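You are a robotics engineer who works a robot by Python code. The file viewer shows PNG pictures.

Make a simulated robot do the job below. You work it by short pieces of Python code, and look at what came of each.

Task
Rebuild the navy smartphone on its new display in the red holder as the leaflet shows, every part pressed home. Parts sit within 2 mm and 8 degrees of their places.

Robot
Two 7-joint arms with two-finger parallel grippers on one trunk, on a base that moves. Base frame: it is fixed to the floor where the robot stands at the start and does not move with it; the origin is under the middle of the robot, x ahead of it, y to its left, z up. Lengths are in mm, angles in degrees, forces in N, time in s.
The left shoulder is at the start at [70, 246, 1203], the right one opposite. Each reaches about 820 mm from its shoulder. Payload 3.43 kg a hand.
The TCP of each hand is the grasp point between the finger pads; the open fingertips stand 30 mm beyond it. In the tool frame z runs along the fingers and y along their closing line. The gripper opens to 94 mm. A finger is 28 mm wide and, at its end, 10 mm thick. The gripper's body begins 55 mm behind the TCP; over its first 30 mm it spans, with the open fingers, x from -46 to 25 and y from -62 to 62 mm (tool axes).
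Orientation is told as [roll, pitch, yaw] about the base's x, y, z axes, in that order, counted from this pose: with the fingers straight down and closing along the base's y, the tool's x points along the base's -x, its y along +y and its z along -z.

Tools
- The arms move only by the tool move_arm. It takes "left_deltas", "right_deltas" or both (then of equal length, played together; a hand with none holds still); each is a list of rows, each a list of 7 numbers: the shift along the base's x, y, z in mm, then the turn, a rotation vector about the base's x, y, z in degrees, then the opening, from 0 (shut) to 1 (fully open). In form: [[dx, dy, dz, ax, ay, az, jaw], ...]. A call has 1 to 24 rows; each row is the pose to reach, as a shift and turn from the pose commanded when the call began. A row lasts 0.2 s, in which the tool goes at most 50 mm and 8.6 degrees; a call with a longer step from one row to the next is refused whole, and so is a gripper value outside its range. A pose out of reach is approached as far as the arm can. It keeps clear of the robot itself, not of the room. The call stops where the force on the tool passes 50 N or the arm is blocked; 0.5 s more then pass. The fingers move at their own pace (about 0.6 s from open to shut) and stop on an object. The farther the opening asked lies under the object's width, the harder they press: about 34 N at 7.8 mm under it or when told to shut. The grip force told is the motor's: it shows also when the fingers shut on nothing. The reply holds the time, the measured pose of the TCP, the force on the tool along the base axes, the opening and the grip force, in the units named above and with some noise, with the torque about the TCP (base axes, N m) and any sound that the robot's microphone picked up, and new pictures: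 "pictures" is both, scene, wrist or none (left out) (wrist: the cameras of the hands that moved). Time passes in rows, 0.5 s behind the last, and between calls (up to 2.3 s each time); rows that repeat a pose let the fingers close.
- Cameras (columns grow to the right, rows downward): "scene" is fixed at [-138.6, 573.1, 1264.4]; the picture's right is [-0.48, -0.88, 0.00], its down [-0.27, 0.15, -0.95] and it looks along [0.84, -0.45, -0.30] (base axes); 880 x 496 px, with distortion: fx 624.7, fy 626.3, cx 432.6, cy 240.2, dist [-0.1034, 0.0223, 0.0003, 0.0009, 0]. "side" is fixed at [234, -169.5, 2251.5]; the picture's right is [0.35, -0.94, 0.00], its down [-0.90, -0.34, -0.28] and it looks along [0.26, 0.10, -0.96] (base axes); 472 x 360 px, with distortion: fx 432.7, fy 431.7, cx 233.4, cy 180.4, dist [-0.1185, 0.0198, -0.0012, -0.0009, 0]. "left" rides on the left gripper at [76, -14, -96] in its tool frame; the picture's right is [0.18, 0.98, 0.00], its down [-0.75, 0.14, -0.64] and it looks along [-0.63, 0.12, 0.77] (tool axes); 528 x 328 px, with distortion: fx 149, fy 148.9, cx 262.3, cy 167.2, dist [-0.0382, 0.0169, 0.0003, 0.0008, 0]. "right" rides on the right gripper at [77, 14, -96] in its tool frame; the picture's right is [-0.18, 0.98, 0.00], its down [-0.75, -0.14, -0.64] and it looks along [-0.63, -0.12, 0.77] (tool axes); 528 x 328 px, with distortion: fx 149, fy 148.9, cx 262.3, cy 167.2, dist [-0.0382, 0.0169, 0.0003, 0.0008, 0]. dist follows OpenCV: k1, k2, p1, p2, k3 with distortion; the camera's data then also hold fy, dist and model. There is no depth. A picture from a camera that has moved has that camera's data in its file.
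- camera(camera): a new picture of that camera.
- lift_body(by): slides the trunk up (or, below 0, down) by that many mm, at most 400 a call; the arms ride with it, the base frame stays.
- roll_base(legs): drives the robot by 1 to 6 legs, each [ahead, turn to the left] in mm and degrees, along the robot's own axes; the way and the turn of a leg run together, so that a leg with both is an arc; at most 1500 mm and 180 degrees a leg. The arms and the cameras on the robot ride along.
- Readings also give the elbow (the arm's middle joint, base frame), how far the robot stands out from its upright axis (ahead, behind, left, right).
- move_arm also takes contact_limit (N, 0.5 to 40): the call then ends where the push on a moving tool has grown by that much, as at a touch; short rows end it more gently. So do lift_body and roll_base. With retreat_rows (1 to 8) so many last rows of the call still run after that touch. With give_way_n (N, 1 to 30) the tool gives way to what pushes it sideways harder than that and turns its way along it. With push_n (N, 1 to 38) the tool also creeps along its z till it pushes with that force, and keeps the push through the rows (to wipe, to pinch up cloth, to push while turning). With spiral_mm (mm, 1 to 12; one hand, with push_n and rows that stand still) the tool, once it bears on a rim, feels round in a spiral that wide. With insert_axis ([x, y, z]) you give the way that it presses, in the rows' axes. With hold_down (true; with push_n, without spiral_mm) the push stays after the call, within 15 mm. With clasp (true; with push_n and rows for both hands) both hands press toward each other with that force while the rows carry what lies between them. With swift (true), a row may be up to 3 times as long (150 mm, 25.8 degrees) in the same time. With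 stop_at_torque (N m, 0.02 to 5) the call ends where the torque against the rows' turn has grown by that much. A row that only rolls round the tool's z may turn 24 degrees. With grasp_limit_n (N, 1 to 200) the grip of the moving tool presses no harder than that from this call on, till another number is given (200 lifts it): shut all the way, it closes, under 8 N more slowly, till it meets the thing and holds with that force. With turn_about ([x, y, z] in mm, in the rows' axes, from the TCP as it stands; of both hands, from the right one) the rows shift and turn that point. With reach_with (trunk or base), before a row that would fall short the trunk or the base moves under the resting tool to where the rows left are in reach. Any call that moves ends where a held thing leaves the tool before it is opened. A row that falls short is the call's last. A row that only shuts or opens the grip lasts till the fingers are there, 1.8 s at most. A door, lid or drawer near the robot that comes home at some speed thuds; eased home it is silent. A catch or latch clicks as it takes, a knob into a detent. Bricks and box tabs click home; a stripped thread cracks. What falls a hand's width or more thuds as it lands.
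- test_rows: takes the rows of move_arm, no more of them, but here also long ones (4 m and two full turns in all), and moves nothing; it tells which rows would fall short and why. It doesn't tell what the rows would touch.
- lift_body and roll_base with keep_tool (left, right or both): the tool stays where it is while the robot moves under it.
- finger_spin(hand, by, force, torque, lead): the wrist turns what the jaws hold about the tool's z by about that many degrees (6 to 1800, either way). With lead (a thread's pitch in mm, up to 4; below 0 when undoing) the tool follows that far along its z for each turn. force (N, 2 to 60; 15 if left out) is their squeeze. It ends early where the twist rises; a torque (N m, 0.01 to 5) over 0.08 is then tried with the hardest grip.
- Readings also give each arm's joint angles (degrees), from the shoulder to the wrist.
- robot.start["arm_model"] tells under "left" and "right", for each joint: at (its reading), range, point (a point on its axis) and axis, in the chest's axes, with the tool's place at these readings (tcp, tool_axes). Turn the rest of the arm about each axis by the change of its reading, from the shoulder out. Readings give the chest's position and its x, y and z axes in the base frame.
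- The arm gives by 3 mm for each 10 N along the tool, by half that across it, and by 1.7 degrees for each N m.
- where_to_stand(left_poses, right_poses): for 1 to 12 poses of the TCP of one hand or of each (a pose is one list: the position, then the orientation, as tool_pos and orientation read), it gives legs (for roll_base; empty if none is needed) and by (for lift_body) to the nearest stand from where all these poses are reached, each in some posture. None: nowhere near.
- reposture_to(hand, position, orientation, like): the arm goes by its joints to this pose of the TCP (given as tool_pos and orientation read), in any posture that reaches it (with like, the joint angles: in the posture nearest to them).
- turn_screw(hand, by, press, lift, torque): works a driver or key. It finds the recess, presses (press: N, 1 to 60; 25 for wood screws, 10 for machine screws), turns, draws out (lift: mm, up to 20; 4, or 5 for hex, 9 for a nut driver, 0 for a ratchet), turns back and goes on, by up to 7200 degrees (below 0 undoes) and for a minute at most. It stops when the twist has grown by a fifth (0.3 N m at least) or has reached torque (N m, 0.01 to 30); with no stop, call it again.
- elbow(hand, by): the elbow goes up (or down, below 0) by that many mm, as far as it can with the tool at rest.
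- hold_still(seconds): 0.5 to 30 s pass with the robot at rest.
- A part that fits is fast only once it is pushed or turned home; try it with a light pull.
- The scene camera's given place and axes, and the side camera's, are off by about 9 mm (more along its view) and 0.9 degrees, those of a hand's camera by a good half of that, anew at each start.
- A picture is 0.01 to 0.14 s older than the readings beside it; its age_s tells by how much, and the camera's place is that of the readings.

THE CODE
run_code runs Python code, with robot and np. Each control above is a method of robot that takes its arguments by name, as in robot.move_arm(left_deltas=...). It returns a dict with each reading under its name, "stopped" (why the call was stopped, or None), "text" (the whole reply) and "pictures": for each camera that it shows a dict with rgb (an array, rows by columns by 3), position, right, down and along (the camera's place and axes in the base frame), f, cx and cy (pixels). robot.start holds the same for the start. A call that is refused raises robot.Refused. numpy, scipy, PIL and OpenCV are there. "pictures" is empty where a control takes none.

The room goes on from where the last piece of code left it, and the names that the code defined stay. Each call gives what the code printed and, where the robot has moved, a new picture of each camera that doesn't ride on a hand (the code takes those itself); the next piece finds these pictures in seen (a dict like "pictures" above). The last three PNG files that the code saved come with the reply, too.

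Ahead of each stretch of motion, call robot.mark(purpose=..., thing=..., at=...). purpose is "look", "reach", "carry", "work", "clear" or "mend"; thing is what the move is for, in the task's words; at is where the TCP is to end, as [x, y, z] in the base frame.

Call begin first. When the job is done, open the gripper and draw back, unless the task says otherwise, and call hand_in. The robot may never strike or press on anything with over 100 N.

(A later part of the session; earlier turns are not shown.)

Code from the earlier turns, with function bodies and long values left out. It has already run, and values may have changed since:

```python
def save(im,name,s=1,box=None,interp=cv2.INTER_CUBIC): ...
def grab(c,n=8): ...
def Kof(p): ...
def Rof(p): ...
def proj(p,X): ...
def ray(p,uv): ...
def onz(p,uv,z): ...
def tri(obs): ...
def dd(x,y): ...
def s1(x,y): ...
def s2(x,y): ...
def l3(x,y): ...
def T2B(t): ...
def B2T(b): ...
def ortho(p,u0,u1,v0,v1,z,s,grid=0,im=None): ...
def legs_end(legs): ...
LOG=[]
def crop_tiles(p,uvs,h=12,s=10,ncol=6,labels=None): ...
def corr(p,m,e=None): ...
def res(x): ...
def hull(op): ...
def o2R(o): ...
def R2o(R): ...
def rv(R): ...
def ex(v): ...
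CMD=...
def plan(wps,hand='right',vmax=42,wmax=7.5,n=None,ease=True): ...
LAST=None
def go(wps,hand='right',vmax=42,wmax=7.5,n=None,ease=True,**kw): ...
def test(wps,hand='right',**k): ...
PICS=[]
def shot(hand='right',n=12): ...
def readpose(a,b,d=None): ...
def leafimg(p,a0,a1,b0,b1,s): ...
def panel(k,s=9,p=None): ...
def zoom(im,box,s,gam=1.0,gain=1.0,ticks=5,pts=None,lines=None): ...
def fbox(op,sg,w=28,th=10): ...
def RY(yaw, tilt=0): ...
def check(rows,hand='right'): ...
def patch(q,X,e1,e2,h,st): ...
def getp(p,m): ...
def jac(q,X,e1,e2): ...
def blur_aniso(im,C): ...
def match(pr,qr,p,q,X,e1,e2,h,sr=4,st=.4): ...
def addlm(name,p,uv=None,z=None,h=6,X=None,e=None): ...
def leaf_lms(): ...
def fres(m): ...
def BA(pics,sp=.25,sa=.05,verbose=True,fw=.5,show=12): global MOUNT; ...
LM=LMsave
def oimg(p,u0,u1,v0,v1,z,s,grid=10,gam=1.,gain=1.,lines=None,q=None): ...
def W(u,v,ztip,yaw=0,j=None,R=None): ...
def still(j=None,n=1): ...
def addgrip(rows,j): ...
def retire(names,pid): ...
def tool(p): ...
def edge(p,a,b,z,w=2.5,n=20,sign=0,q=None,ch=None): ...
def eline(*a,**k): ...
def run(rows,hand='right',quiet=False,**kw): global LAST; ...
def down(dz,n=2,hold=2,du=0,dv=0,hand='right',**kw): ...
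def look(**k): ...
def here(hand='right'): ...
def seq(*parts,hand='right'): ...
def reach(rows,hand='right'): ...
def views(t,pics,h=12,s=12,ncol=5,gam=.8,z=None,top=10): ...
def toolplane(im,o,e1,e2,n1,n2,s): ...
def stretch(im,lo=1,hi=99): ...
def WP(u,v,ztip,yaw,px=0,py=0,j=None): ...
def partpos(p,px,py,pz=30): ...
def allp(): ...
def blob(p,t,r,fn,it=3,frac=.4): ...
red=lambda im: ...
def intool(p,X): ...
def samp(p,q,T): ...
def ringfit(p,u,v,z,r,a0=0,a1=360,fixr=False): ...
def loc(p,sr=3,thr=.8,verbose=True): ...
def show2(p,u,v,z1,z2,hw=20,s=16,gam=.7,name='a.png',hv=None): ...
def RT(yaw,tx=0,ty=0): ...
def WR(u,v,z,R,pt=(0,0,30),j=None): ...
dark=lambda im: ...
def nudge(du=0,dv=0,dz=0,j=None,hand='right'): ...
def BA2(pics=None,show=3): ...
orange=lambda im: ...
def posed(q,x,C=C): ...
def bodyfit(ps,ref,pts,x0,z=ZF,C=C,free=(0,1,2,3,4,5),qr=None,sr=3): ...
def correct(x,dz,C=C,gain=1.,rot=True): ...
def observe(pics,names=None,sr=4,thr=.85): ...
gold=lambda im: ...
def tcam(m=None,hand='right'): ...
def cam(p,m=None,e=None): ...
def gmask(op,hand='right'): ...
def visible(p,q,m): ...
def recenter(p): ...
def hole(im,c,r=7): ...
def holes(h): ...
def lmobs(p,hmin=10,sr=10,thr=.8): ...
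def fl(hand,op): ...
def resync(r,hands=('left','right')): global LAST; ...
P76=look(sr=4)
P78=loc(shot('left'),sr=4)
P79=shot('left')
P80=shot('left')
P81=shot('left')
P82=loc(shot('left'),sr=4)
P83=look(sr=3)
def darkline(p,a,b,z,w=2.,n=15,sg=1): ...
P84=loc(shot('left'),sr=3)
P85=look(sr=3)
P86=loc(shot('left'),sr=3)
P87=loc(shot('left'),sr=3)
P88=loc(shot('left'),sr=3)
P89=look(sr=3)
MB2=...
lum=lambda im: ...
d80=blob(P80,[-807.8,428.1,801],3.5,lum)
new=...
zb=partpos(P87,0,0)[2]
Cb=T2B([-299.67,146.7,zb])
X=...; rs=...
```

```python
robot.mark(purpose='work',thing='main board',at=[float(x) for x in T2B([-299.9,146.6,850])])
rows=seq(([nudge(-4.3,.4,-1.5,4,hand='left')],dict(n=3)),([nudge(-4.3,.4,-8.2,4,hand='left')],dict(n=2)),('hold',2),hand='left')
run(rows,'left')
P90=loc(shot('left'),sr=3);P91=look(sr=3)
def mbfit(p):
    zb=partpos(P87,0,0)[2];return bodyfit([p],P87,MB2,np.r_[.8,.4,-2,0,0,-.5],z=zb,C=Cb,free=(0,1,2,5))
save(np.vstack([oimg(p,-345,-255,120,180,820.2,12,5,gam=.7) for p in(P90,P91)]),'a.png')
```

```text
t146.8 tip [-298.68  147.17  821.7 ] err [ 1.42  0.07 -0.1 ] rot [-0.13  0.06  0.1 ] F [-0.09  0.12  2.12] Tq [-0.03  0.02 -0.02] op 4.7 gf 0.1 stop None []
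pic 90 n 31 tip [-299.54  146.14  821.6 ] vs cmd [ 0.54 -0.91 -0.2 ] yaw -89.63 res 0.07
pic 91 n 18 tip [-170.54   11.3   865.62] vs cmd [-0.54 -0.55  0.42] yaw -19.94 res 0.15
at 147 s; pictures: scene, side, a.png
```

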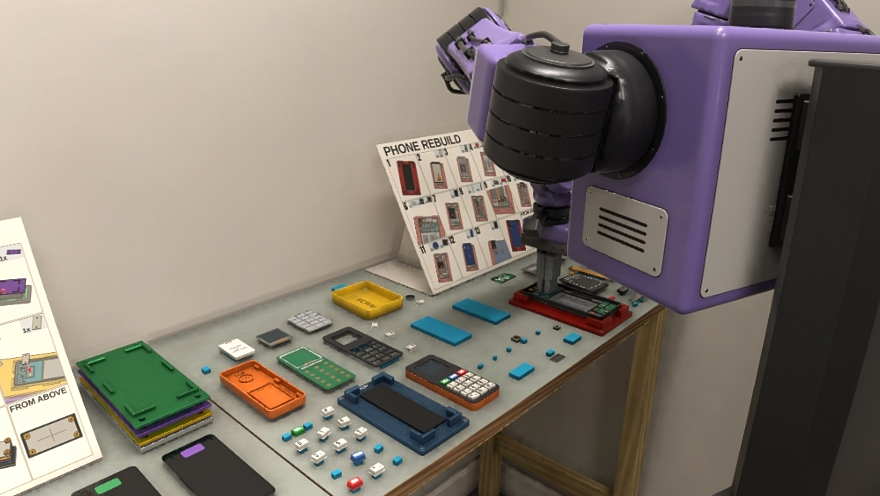

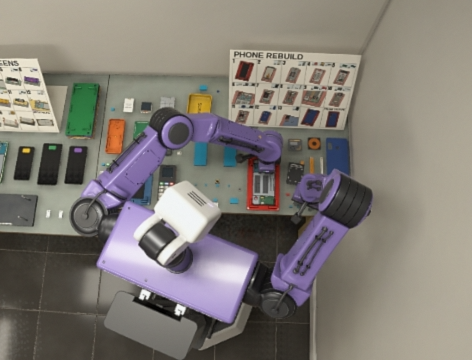

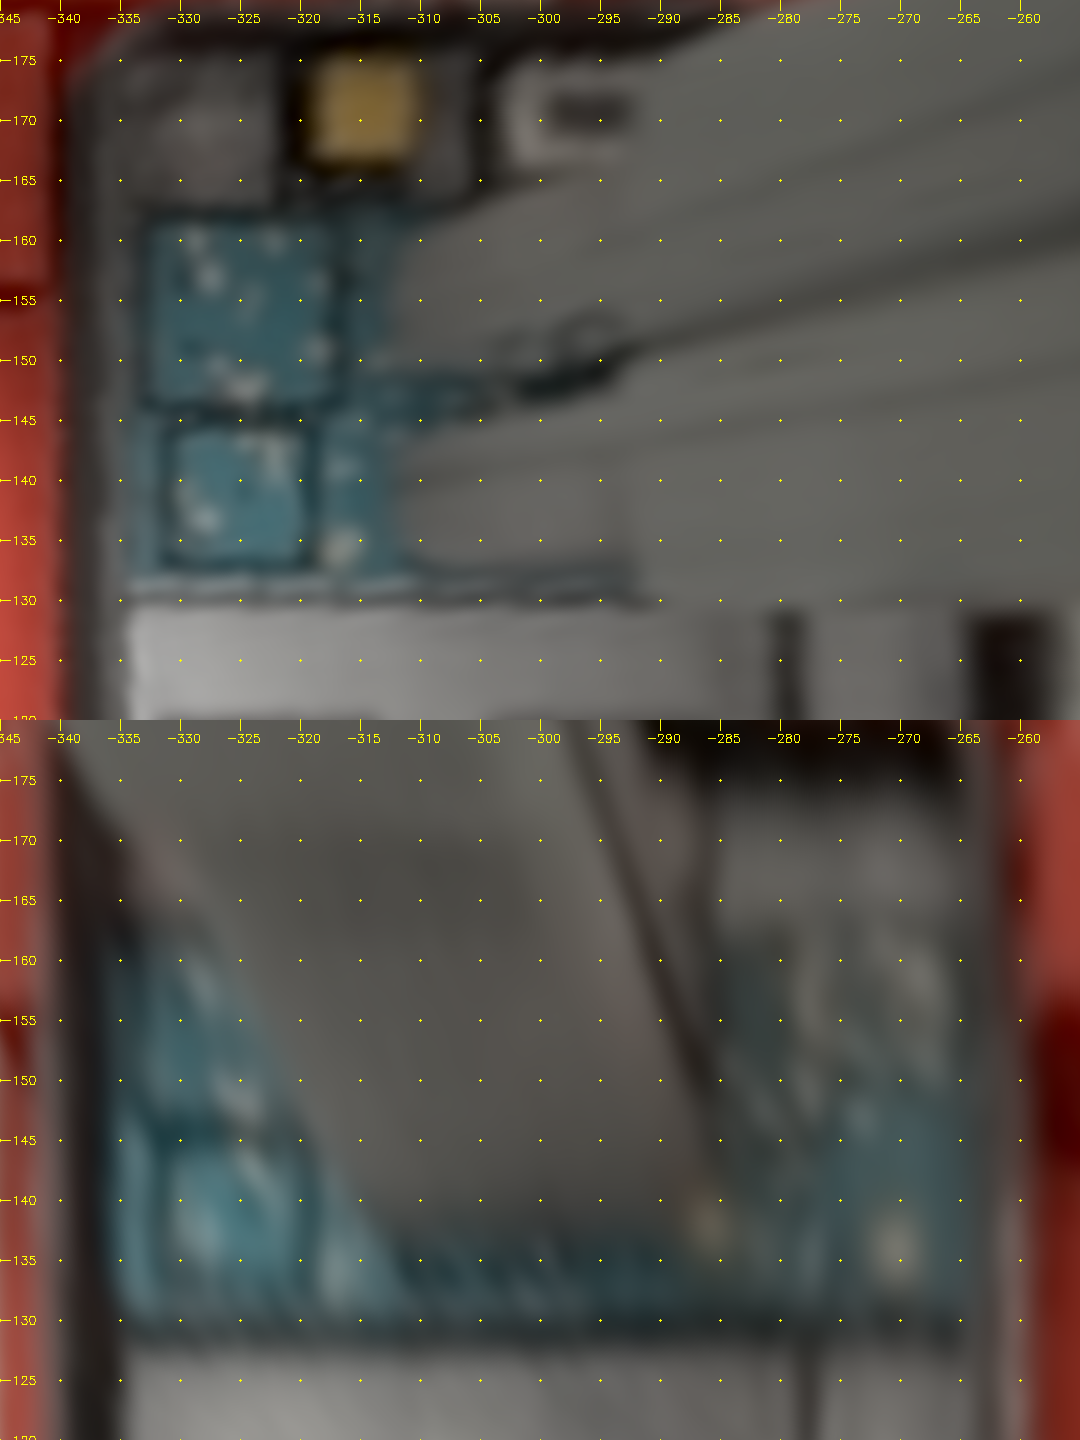

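```python
c=CMD['left'];R_=ex([0,0,1.3])@c['R']
w1=(nudge(0,-.6,-.8,hand='left')[0],R_,None);w2=(nudge(0,-.6,-4.2,hand='left')[0],R_,None)
run(seq(([w1],dict(n=1)),([w2],dict(n=2)),('hold',2),hand='left'),'left')
P92=loc(shot('left'),sr=3);P93=look(sr=3)
save(np.vstack([oimg(p,-345,-255,120,180,820.2,12,5,gam=.7) for p in(P92,P93)]),'a.png')
```

```text
t147.9 tip [-300.68  145.75  821.6 ] err [-0.53 -0.8   4.  ] rot [ 0.   0.  -0.3] F [-0.83 -0.25  9.4 ] Tq [-0.07  0.04 -0.02] op 4.6 gf 0.0 stop None ['heard: snap']
pic 92 n 30 tip [-299.88  145.91  820.53] vs cmd [ 0.2  -0.57  2.93] yaw -88.69 res 0.06
pic 93 n 18 tip [-171.01   10.81  865.92] vs cmd [-1.05 -1.05  0.72] yaw -19.98 res 0.15
at 148 s; pictures: scene, side, a.png
```

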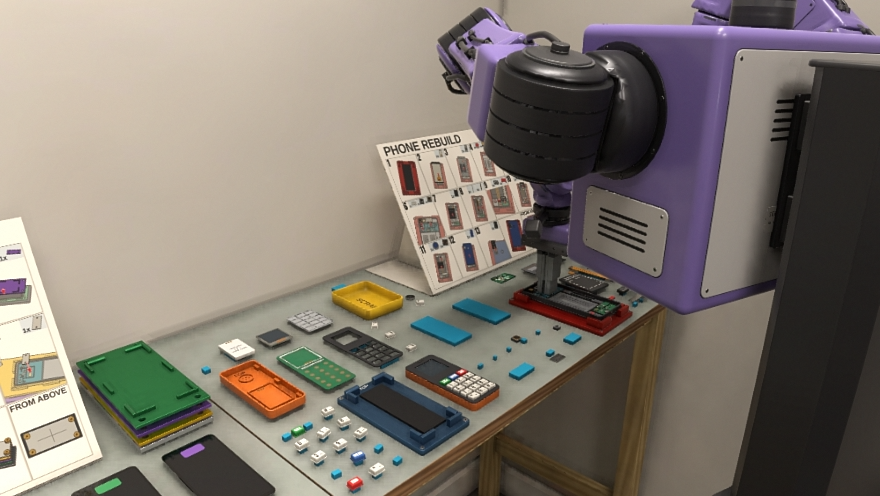

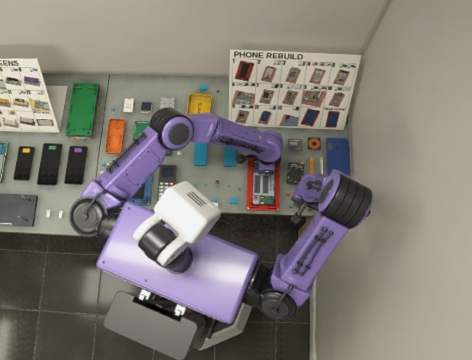

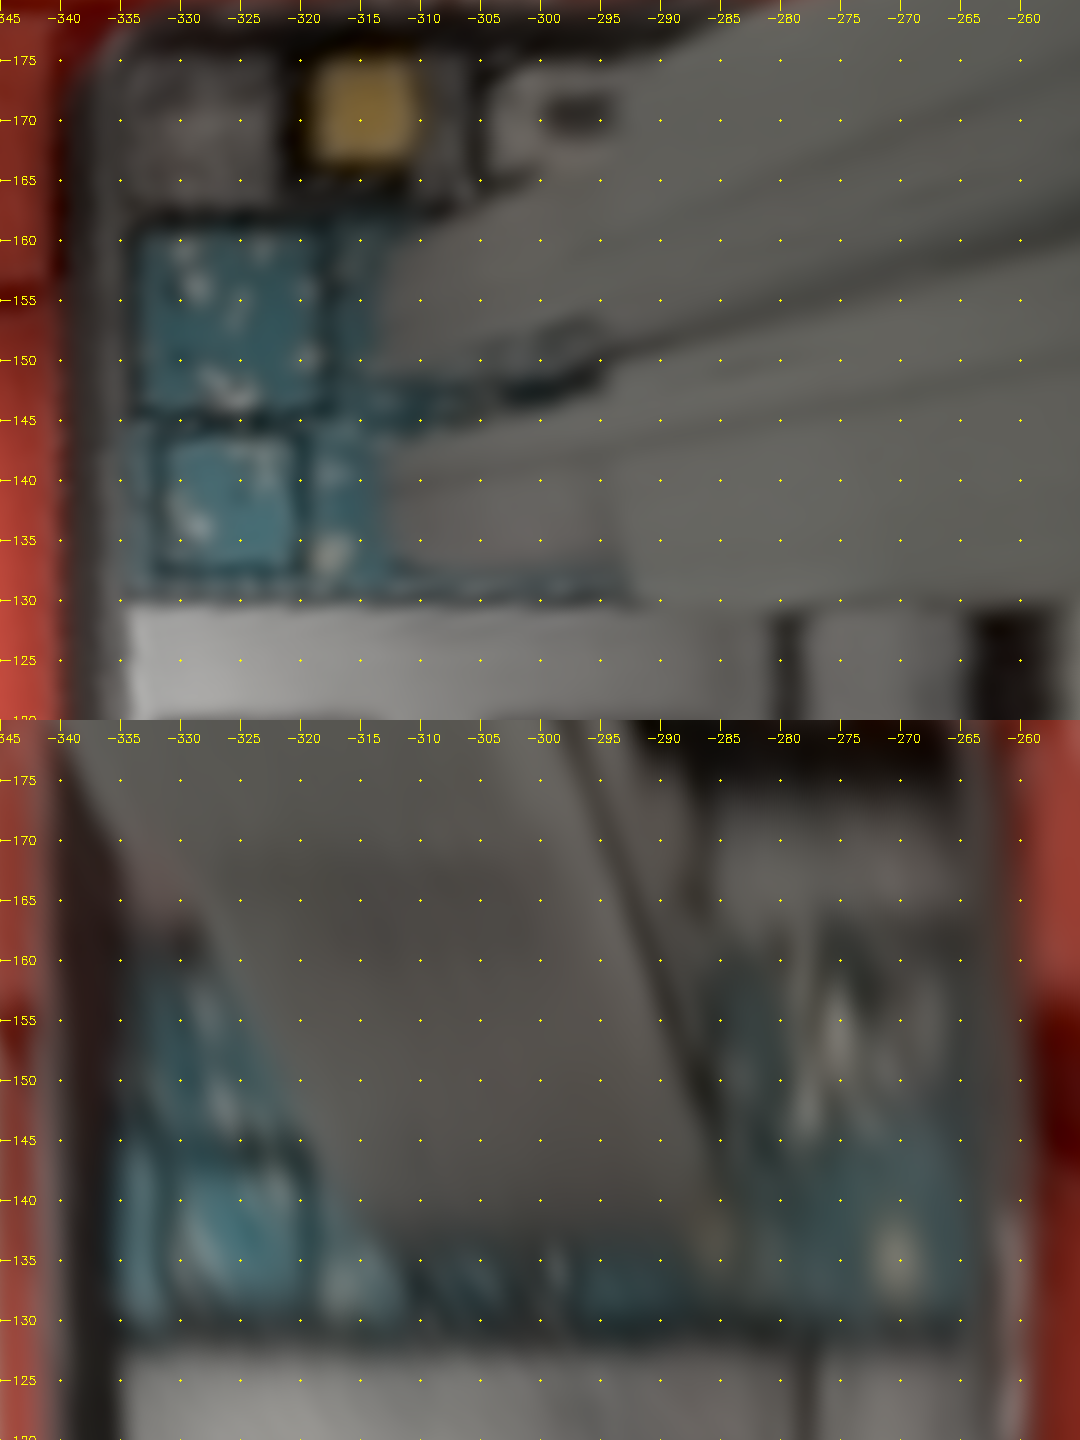

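```python
for i,l in enumerate(LOG):
    if isinstance(l,dict) and 'r' in l:
        t=l['r']['text'];h=l['hand'];F=l['r'].get(h+'_mean force',l['r'][h+'_contact_force'])
        s=[a for a in t.split('\n') if 'heard' in a]
        if s or abs(F[2])>4: print(i,l['r']['time_s'],h,B2T(np.array(l['r'][h+'_tool_pos'])+o2R(l['r'][h+'_orientation'])@[0,0,30]),F,l['r'][h+'_opening'],s)
save(views([-466,15,802],[q for q in allp() if q.get('cam')=='right'],h=24,s=7,ncol=4,top=8),'a.png')
save(views([-459,92,804],[q for q in allp() if q.get('cam')=='right'],h=24,s=7,ncol=4,top=8),'b.png')
save(views([-380,70,804],[q for q in allp()],h=16,s=10,ncol=4,top=8),'c.png')
```

```text
15 30.7 right [-300.65   95.85  810.6 ] [-0.1, -0.48, 7.81] 76.8 []
16 31.6 right [-300.65   95.9   810.5 ] [-0.81, -0.8, 13.44] 76.8 []
22 41.6 right [-299.74   98.37  815.5 ] [0.57, -0.57, 5.55] 77.4 ['heard: snap']
23 42.5 right [-299.81   98.36  815.1 ] [1.51, -2.05, 14.41] 77.4 []
26 47.1 right [-507.14  105.28  800.3 ] [0.71, 0.73, 5.15] 20.3 []
32 56.2 right [-316.53   38.71  819.9 ] [0.1, -0.67, 8.43] 9.0 []
34 60.1 right [-314.12   36.68  823.51] [-0.1, -0.49, 9.07] 0.0 []
35 61.0 right [-314.15   36.62  823.31] [0.5, -1.51, 18.71] 0.0 []
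46 75.8 right [-295.32  157.23  823.56] [0.27, -0.52, 4.68] 0.0 []
47 76.7 right [-295.37  157.29  823.32] [0.32, -0.37, 10.66] 0.0 []
54 86.2 right [-316.19  160.25  819.6 ] [-0.84, -0.65, 4.72] 7.3 []
56 90.1 right [-316.46  160.88  820.9 ] [-0.25, -0.05, 11.67] 0.1 []
59 97.3 right [-315.97  160.76  821.7 ] [0.46, -6.14, 27.77] 0.0 []
65 106.7 right [-299.19   96.77  813.9 ] [1.48, -1.19, 6.37] 77.8 []
70 114.5 right [-287.31   36.51  823.68] [0.4, -1.37, 4.06] 49.7 []
73 119.3 right [-288.75   40.88  820.65] [0.38, -0.44, 7.45] 0.0 []
74 120.2 right [-288.93   40.92  820.37] [1.53, -2.51, 16.66] 0.0 []
86 147.9 left [-300.68  145.75  821.6 ] [-0.49, 0.71, 9.4] 4.6 ['heard: snap']
at 148 s; pictures: a.png, b.png, c.png
```

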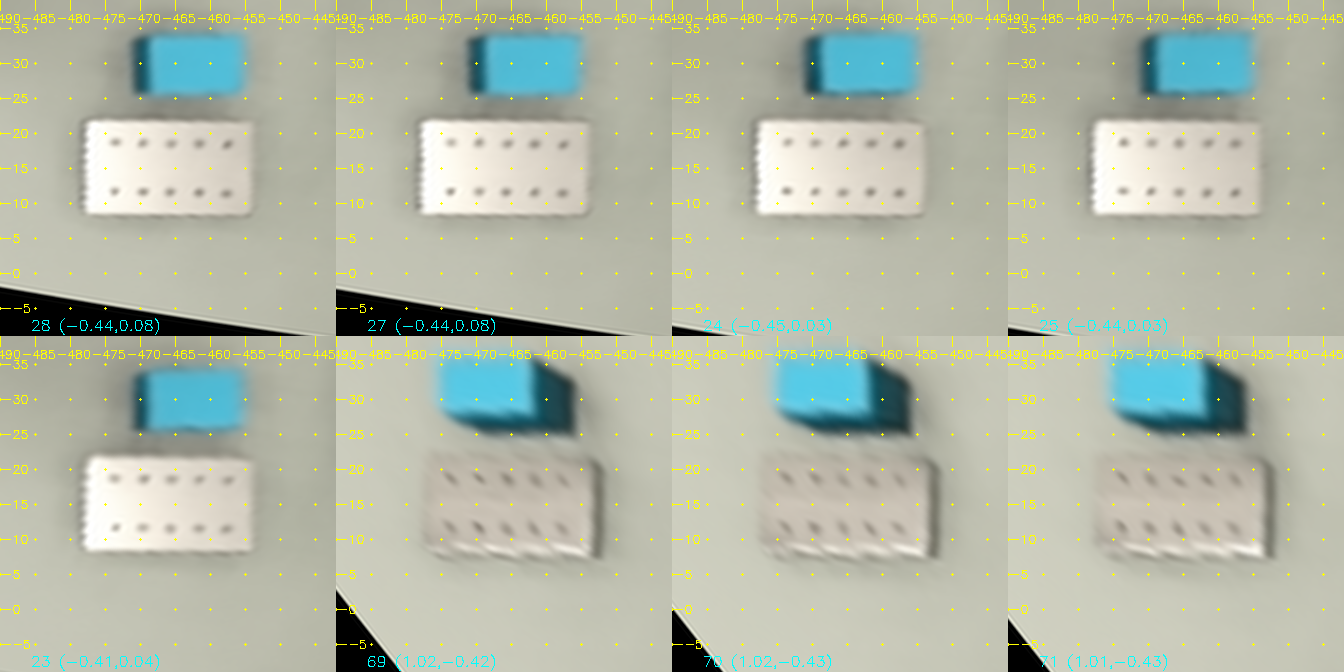

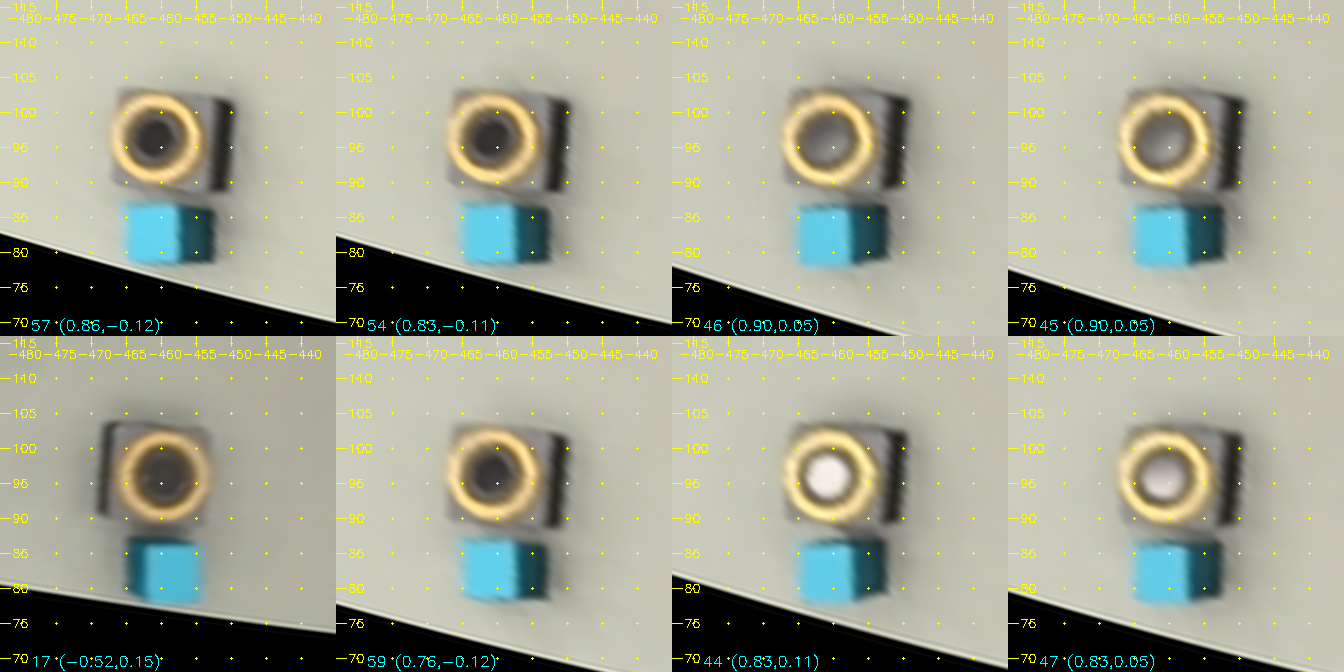

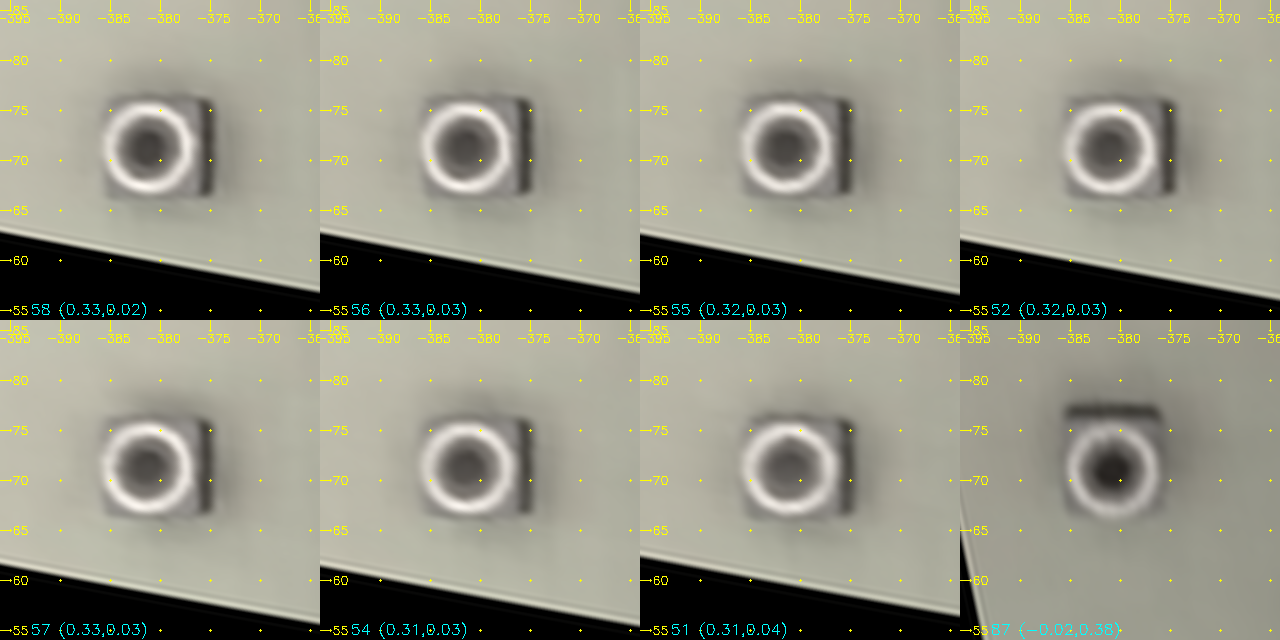

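```python
robot.mark(purpose='reach',thing='shield',at=[float(x) for x in T2B([-465.7,12,830])])
h=here('left')
rows=seq(([W(h[0],h[1],834,-88.4,4.6)],dict(n=2)),([W(-360,105,852,-55,20),W(-450,22,832,-12,32),W(-465.7,12.5,811,0,33)],dict(wmax=8,ease=False,n=13)),hand='left')
reach(rows,'left');run(rows,'left')
P94=loc(shot('left'),sr=4);P95=look(sr=3);save(P94['rgb'],'a.png',2.5)
save(oimg(P94,-490,-440,-5,40,802,20,5,gam=.9),'b.png');save(oimg(P95,-345,-255,120,180,819.3,12,5,gam=.7),'c.png')
```

```text
15 every row is in reach
t152.1 tip [-464.65   12.71  811.2 ] err [1.05 0.1  0.2 ] rot [ 0.06 -0.19 -0.1 ] F [ 0.16 -0.16  0.6 ] Tq [ 0.01 -0.    0.03] op 32.7 gf 0.0 stop None []
pic 94 n 18 tip [-465.03   12.36  810.05] vs cmd [ 0.62 -0.25 -0.95] yaw 0.00 res 0.16
pic 95 n 54 tip [-170.54   11.4   865.25] vs cmd [-0.5  -0.46  0.05] yaw -19.99 res 0.04
at 152 s; pictures: scene, side, a.png, b.png, c.png
```

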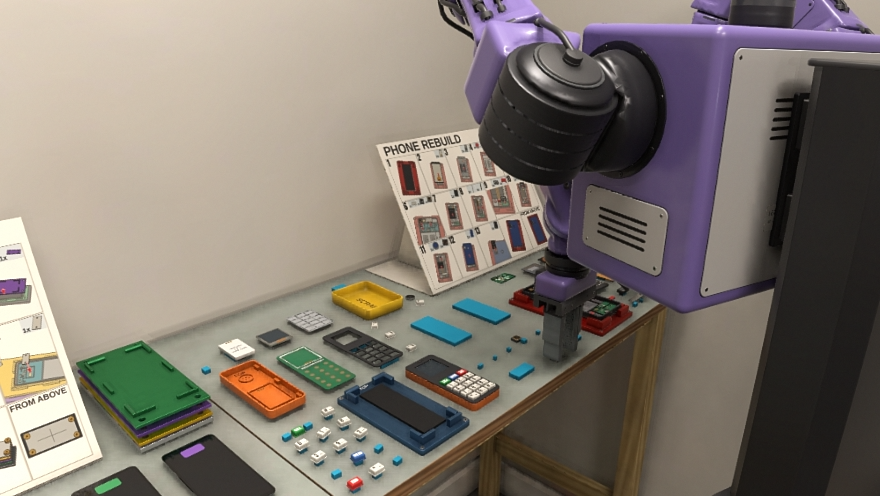

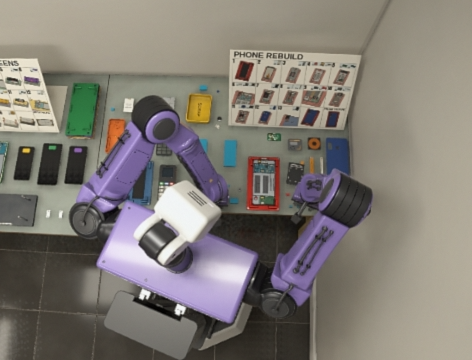

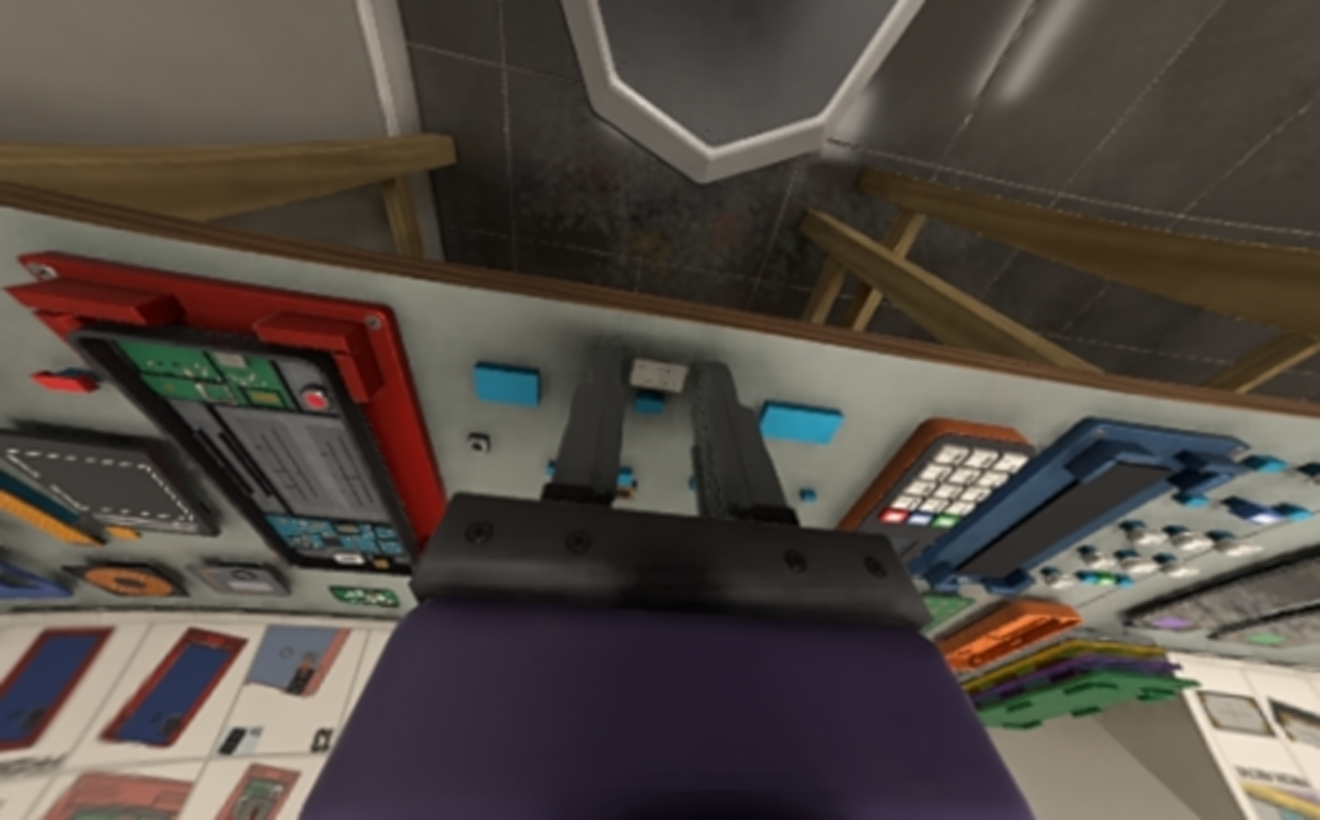

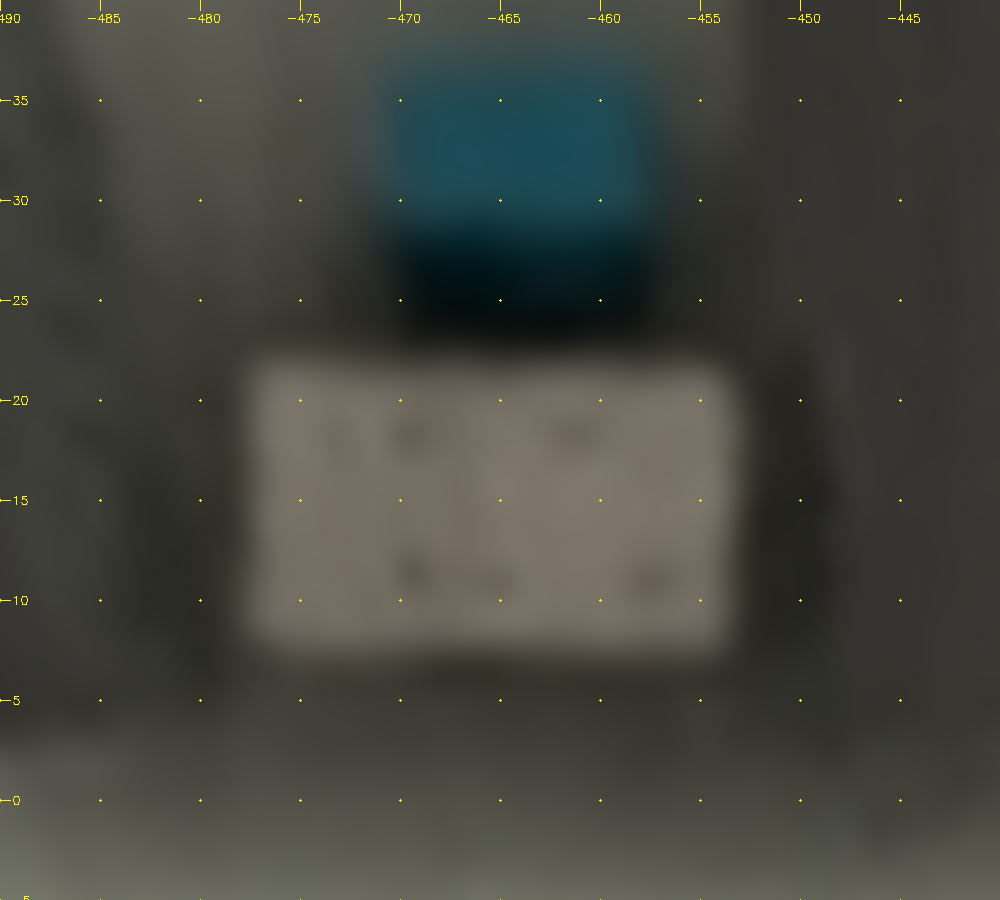

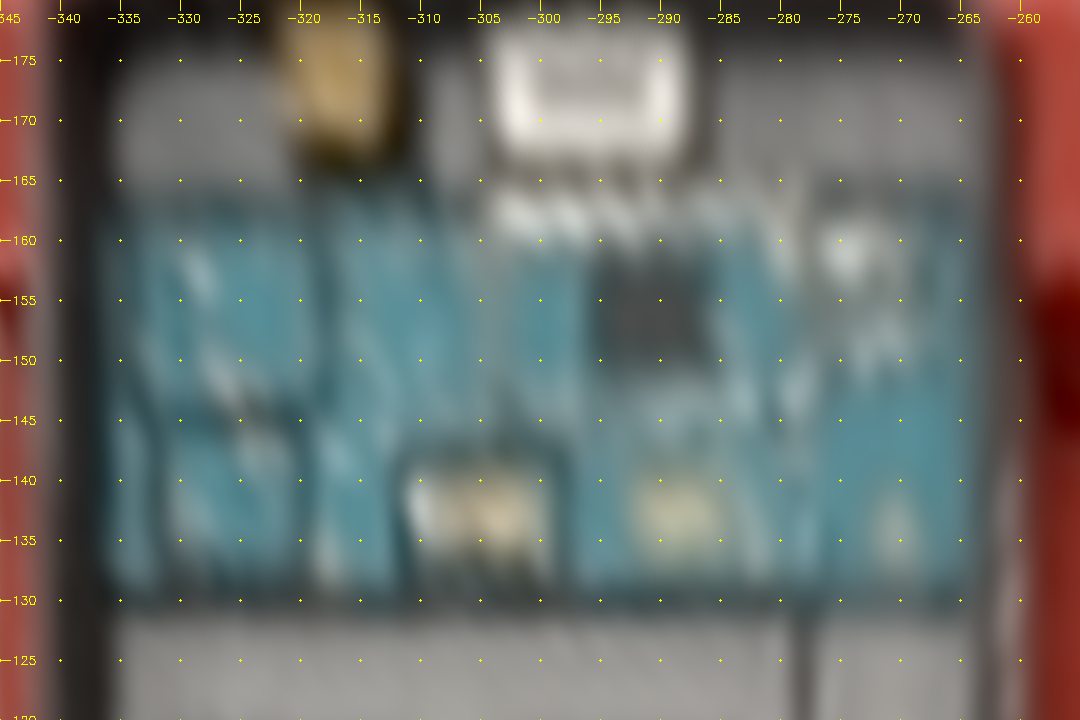

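```python
retire(['shield'],95)
run(seq(([nudge(-.4,0,-10.7,28.5,hand='left')],dict(n=3)),('hold',2),hand='left'),'left')
P96=loc(shot('left'),sr=3)
save(oimg(P96,-490,-440,-5,40,802,20,5,gam=.8),'b.png')
```

```text
t153.6 tip [-466.48   12.51  800.  ] err [-0.38 -0.04 -0.3 ] rot [ 0.03 -0.1  -0.1 ] F [-0.35 -0.12  0.92] Tq [-0.01 -0.02 -0.01] op 28.8 gf 0.2 stop None []
pic 96 n 13 tip [-465.76   12.02  799.38] vs cmd [ 0.28 -0.49 -0.92] yaw -0.01 res 0.10
at 154 s; pictures: scene, side, b.png
```

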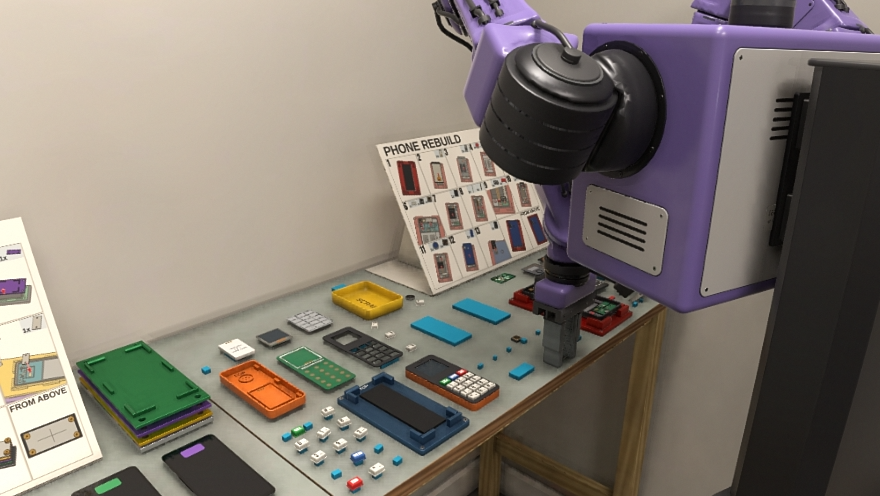

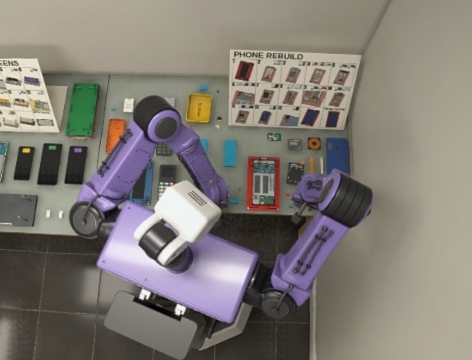

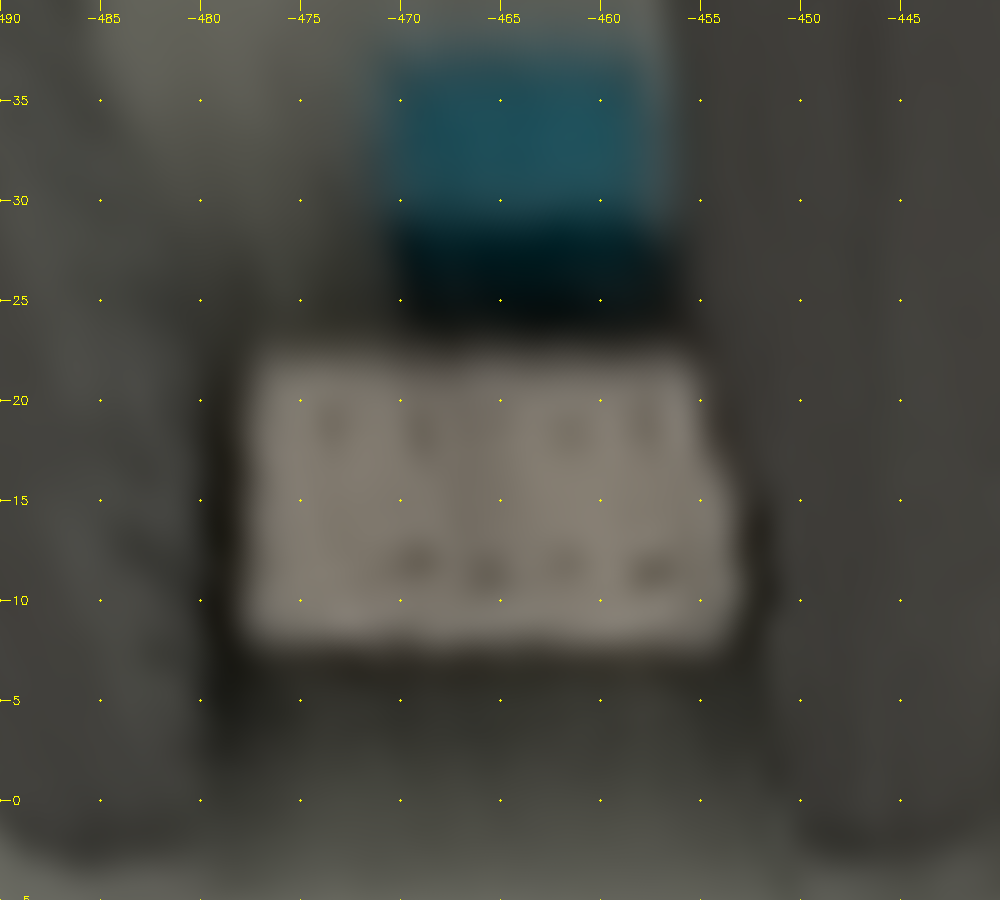

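```python
run(seq(('grip',12),hand='left'),'left',grasp_limit_n=8)
P97=loc(shot('left'),sr=3)
save(oimg(P97,-490,-440,-5,40,802,14,5,gam=.8),'b.png')
if 22<LAST['left_opening']<25.5:
    robot.mark(purpose='carry',thing='shield',at=[float(x) for x in T2B([-290.8,149.3,852])])
    rows=seq(([nudge(0,0,12,hand='left')],dict(n=2)),([W(-430,40,842,.4),W(-320,130,848,.4),W(-290.8,149.3,831,.4)],dict(vmax=42)),hand='left')
    run(rows,'left')
    P98=loc(shot('left'),sr=3);P99=look(sr=3);save(P98['rgb'],'a.png',2.5)
    save(np.vstack([np.hstack([oimg(p,-320,-262,128,178,z,12,5,gam=.7) for z in(partpos(P98,0,0)[2]+2.6,820)]) for p in(P98,P99)]),'c.png')
```

```text
t154.4 tip [-466.23   12.64  800.  ] err [-0.13  0.09 -0.3 ] rot [ 0.03 -0.1  -0.2 ] F [-0.13  0.19  0.68] Tq [ 0.02  0.02 -0.01] op 23.3 gf 10.1 stop None []
pic 97 n 16 tip [-465.6    11.88  799.56] vs cmd [ 0.4  -0.56 -0.74] yaw -0.07 res 0.14
t156.8 tip [-291.54  148.58  829.8 ] err [-0.63 -0.67 -1.2 ] rot [ 0.16  0.16 -0.1 ] F [-0.39  1.07 -0.3 ] Tq [-0.   -0.01 -0.02] op 23.3 gf 9.4 stop None []
pic 98 n 16 tip [-291.53  148.25  829.51] vs cmd [-0.76 -0.92 -1.49] yaw 0.35 res 0.10
pic 99 n 16 tip [-170.52   11.66  865.54] vs cmd [-0.54 -0.15  0.34] yaw -19.93 res 0.17
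at 157 s; pictures: scene, side, b.png, a.png, c.png
```

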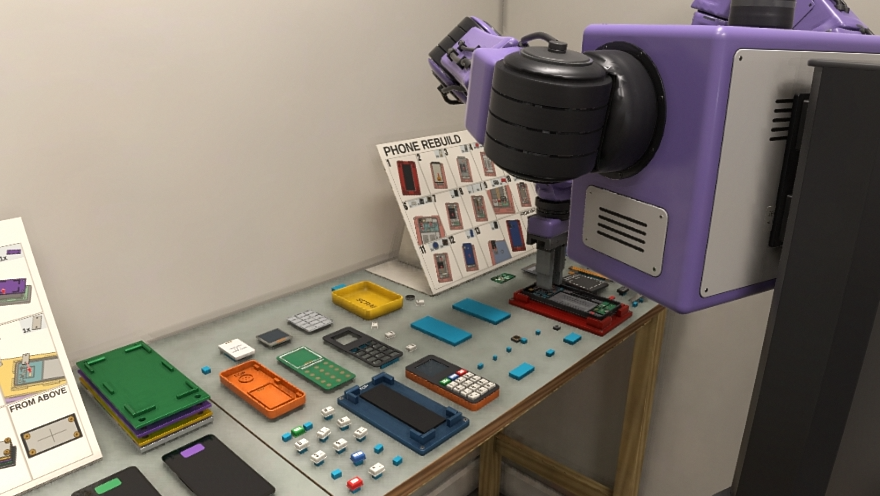

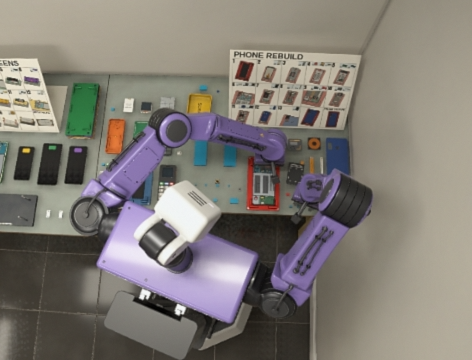

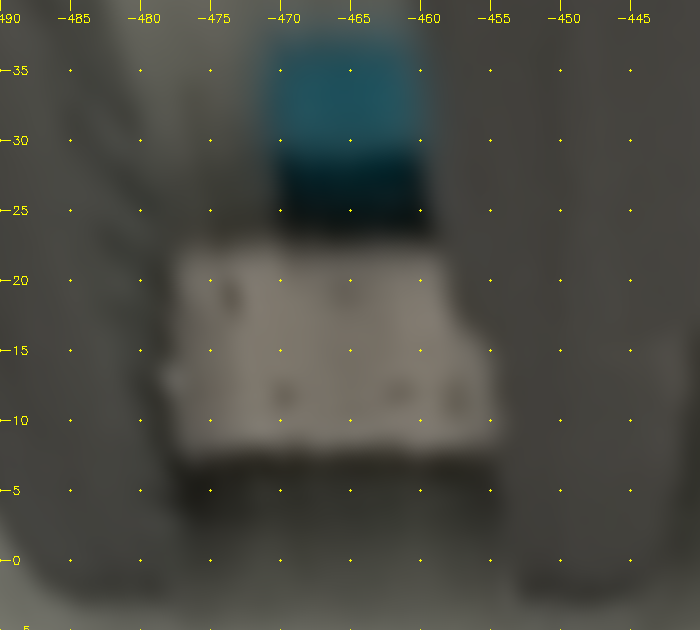

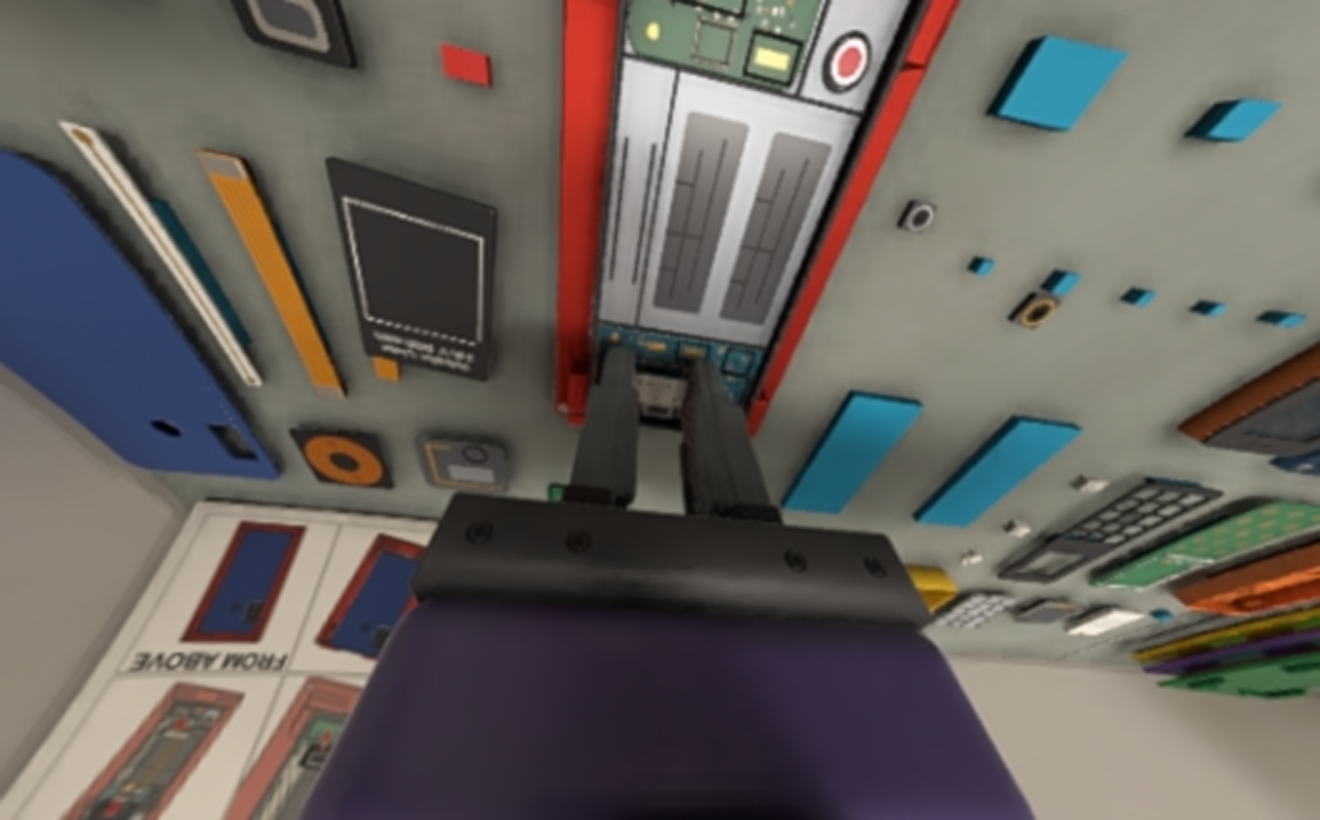

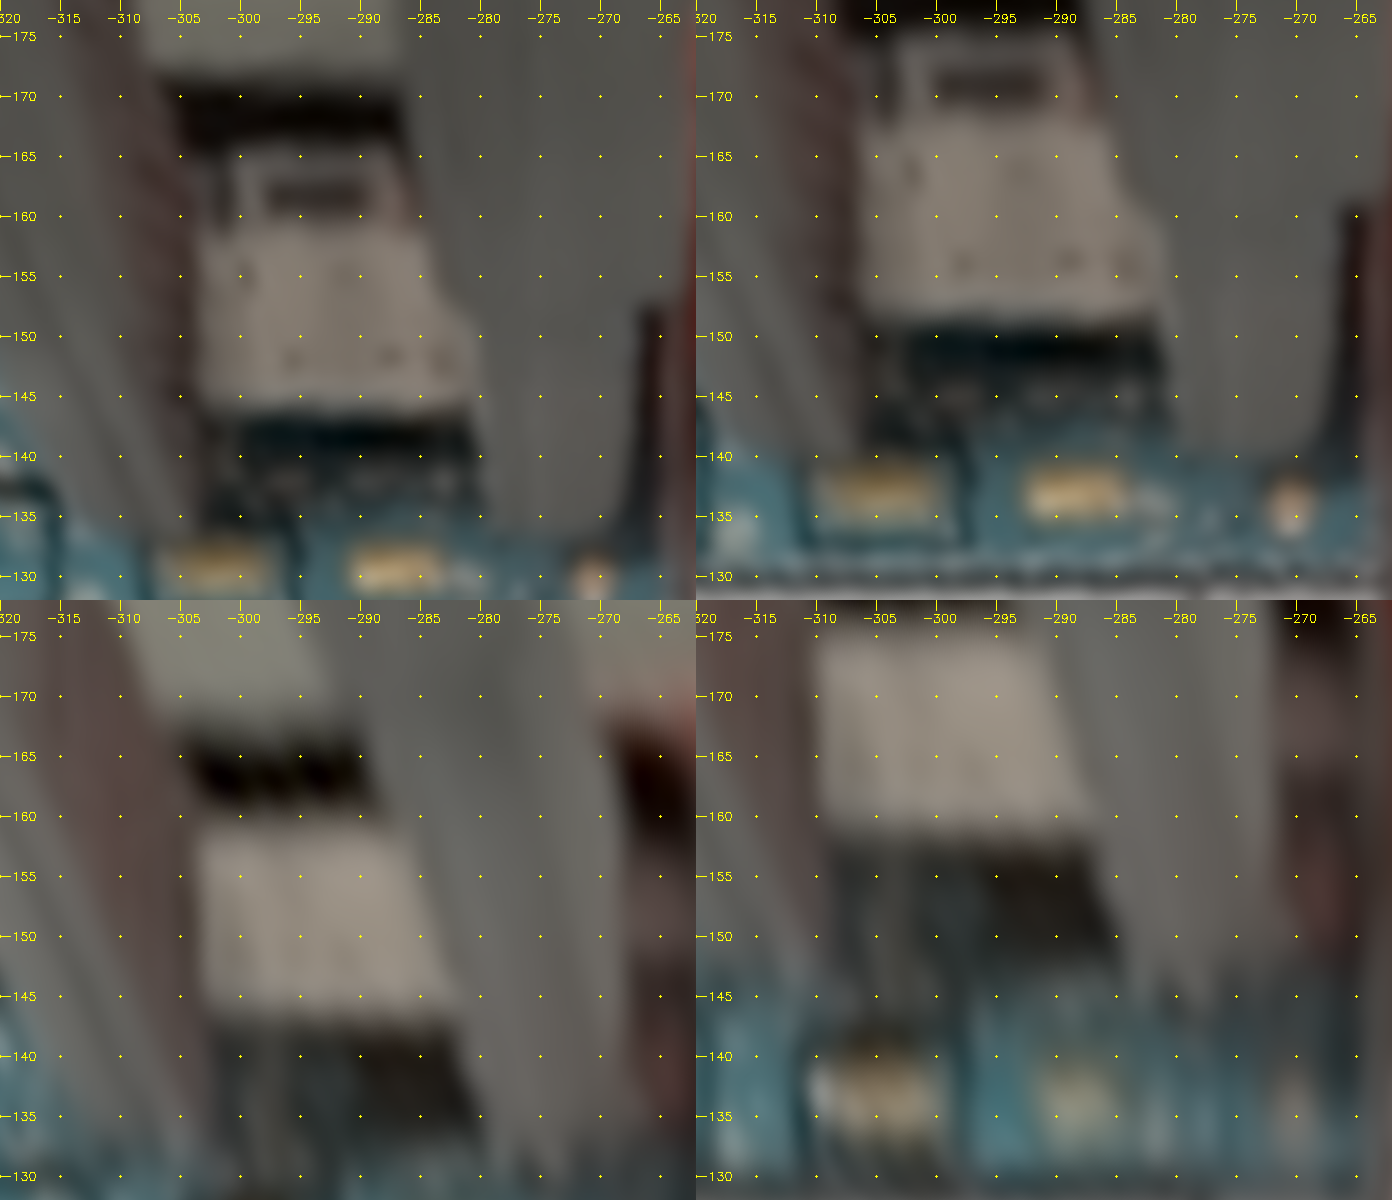

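```python
go([nudge(.1,.6,-6.6,hand='left')],'left',n=2)
P100=loc(shot('left'),sr=3)
print('shield',partpos(P100,0,0)[:2]+[0,3.35])
save(np.hstack([oimg(P100,-320,-262,128,178,z,12,5,gam=.7) for z in(partpos(P100,0,0)[2]+2.6,820)]),'c.png')
```

```text
t157.7 tip [-290.    148.36  823.4 ] err [ 0.75 -1.54 -1.  ] rot [ 0.09  0.03 -0.1 ] F [-0.12 -0.7   0.4 ] Tq [-0.02 -0.03  0.  ] op 23.3 gf 9.6 stop None []
pic 100 n 15 tip [-290.62  149.43  822.34] vs cmd [-0.01 -0.47 -2.06] yaw 0.36 res 0.14
shield [-290.62  152.78]
at 158 s; pictures: scene, side, c.png
```

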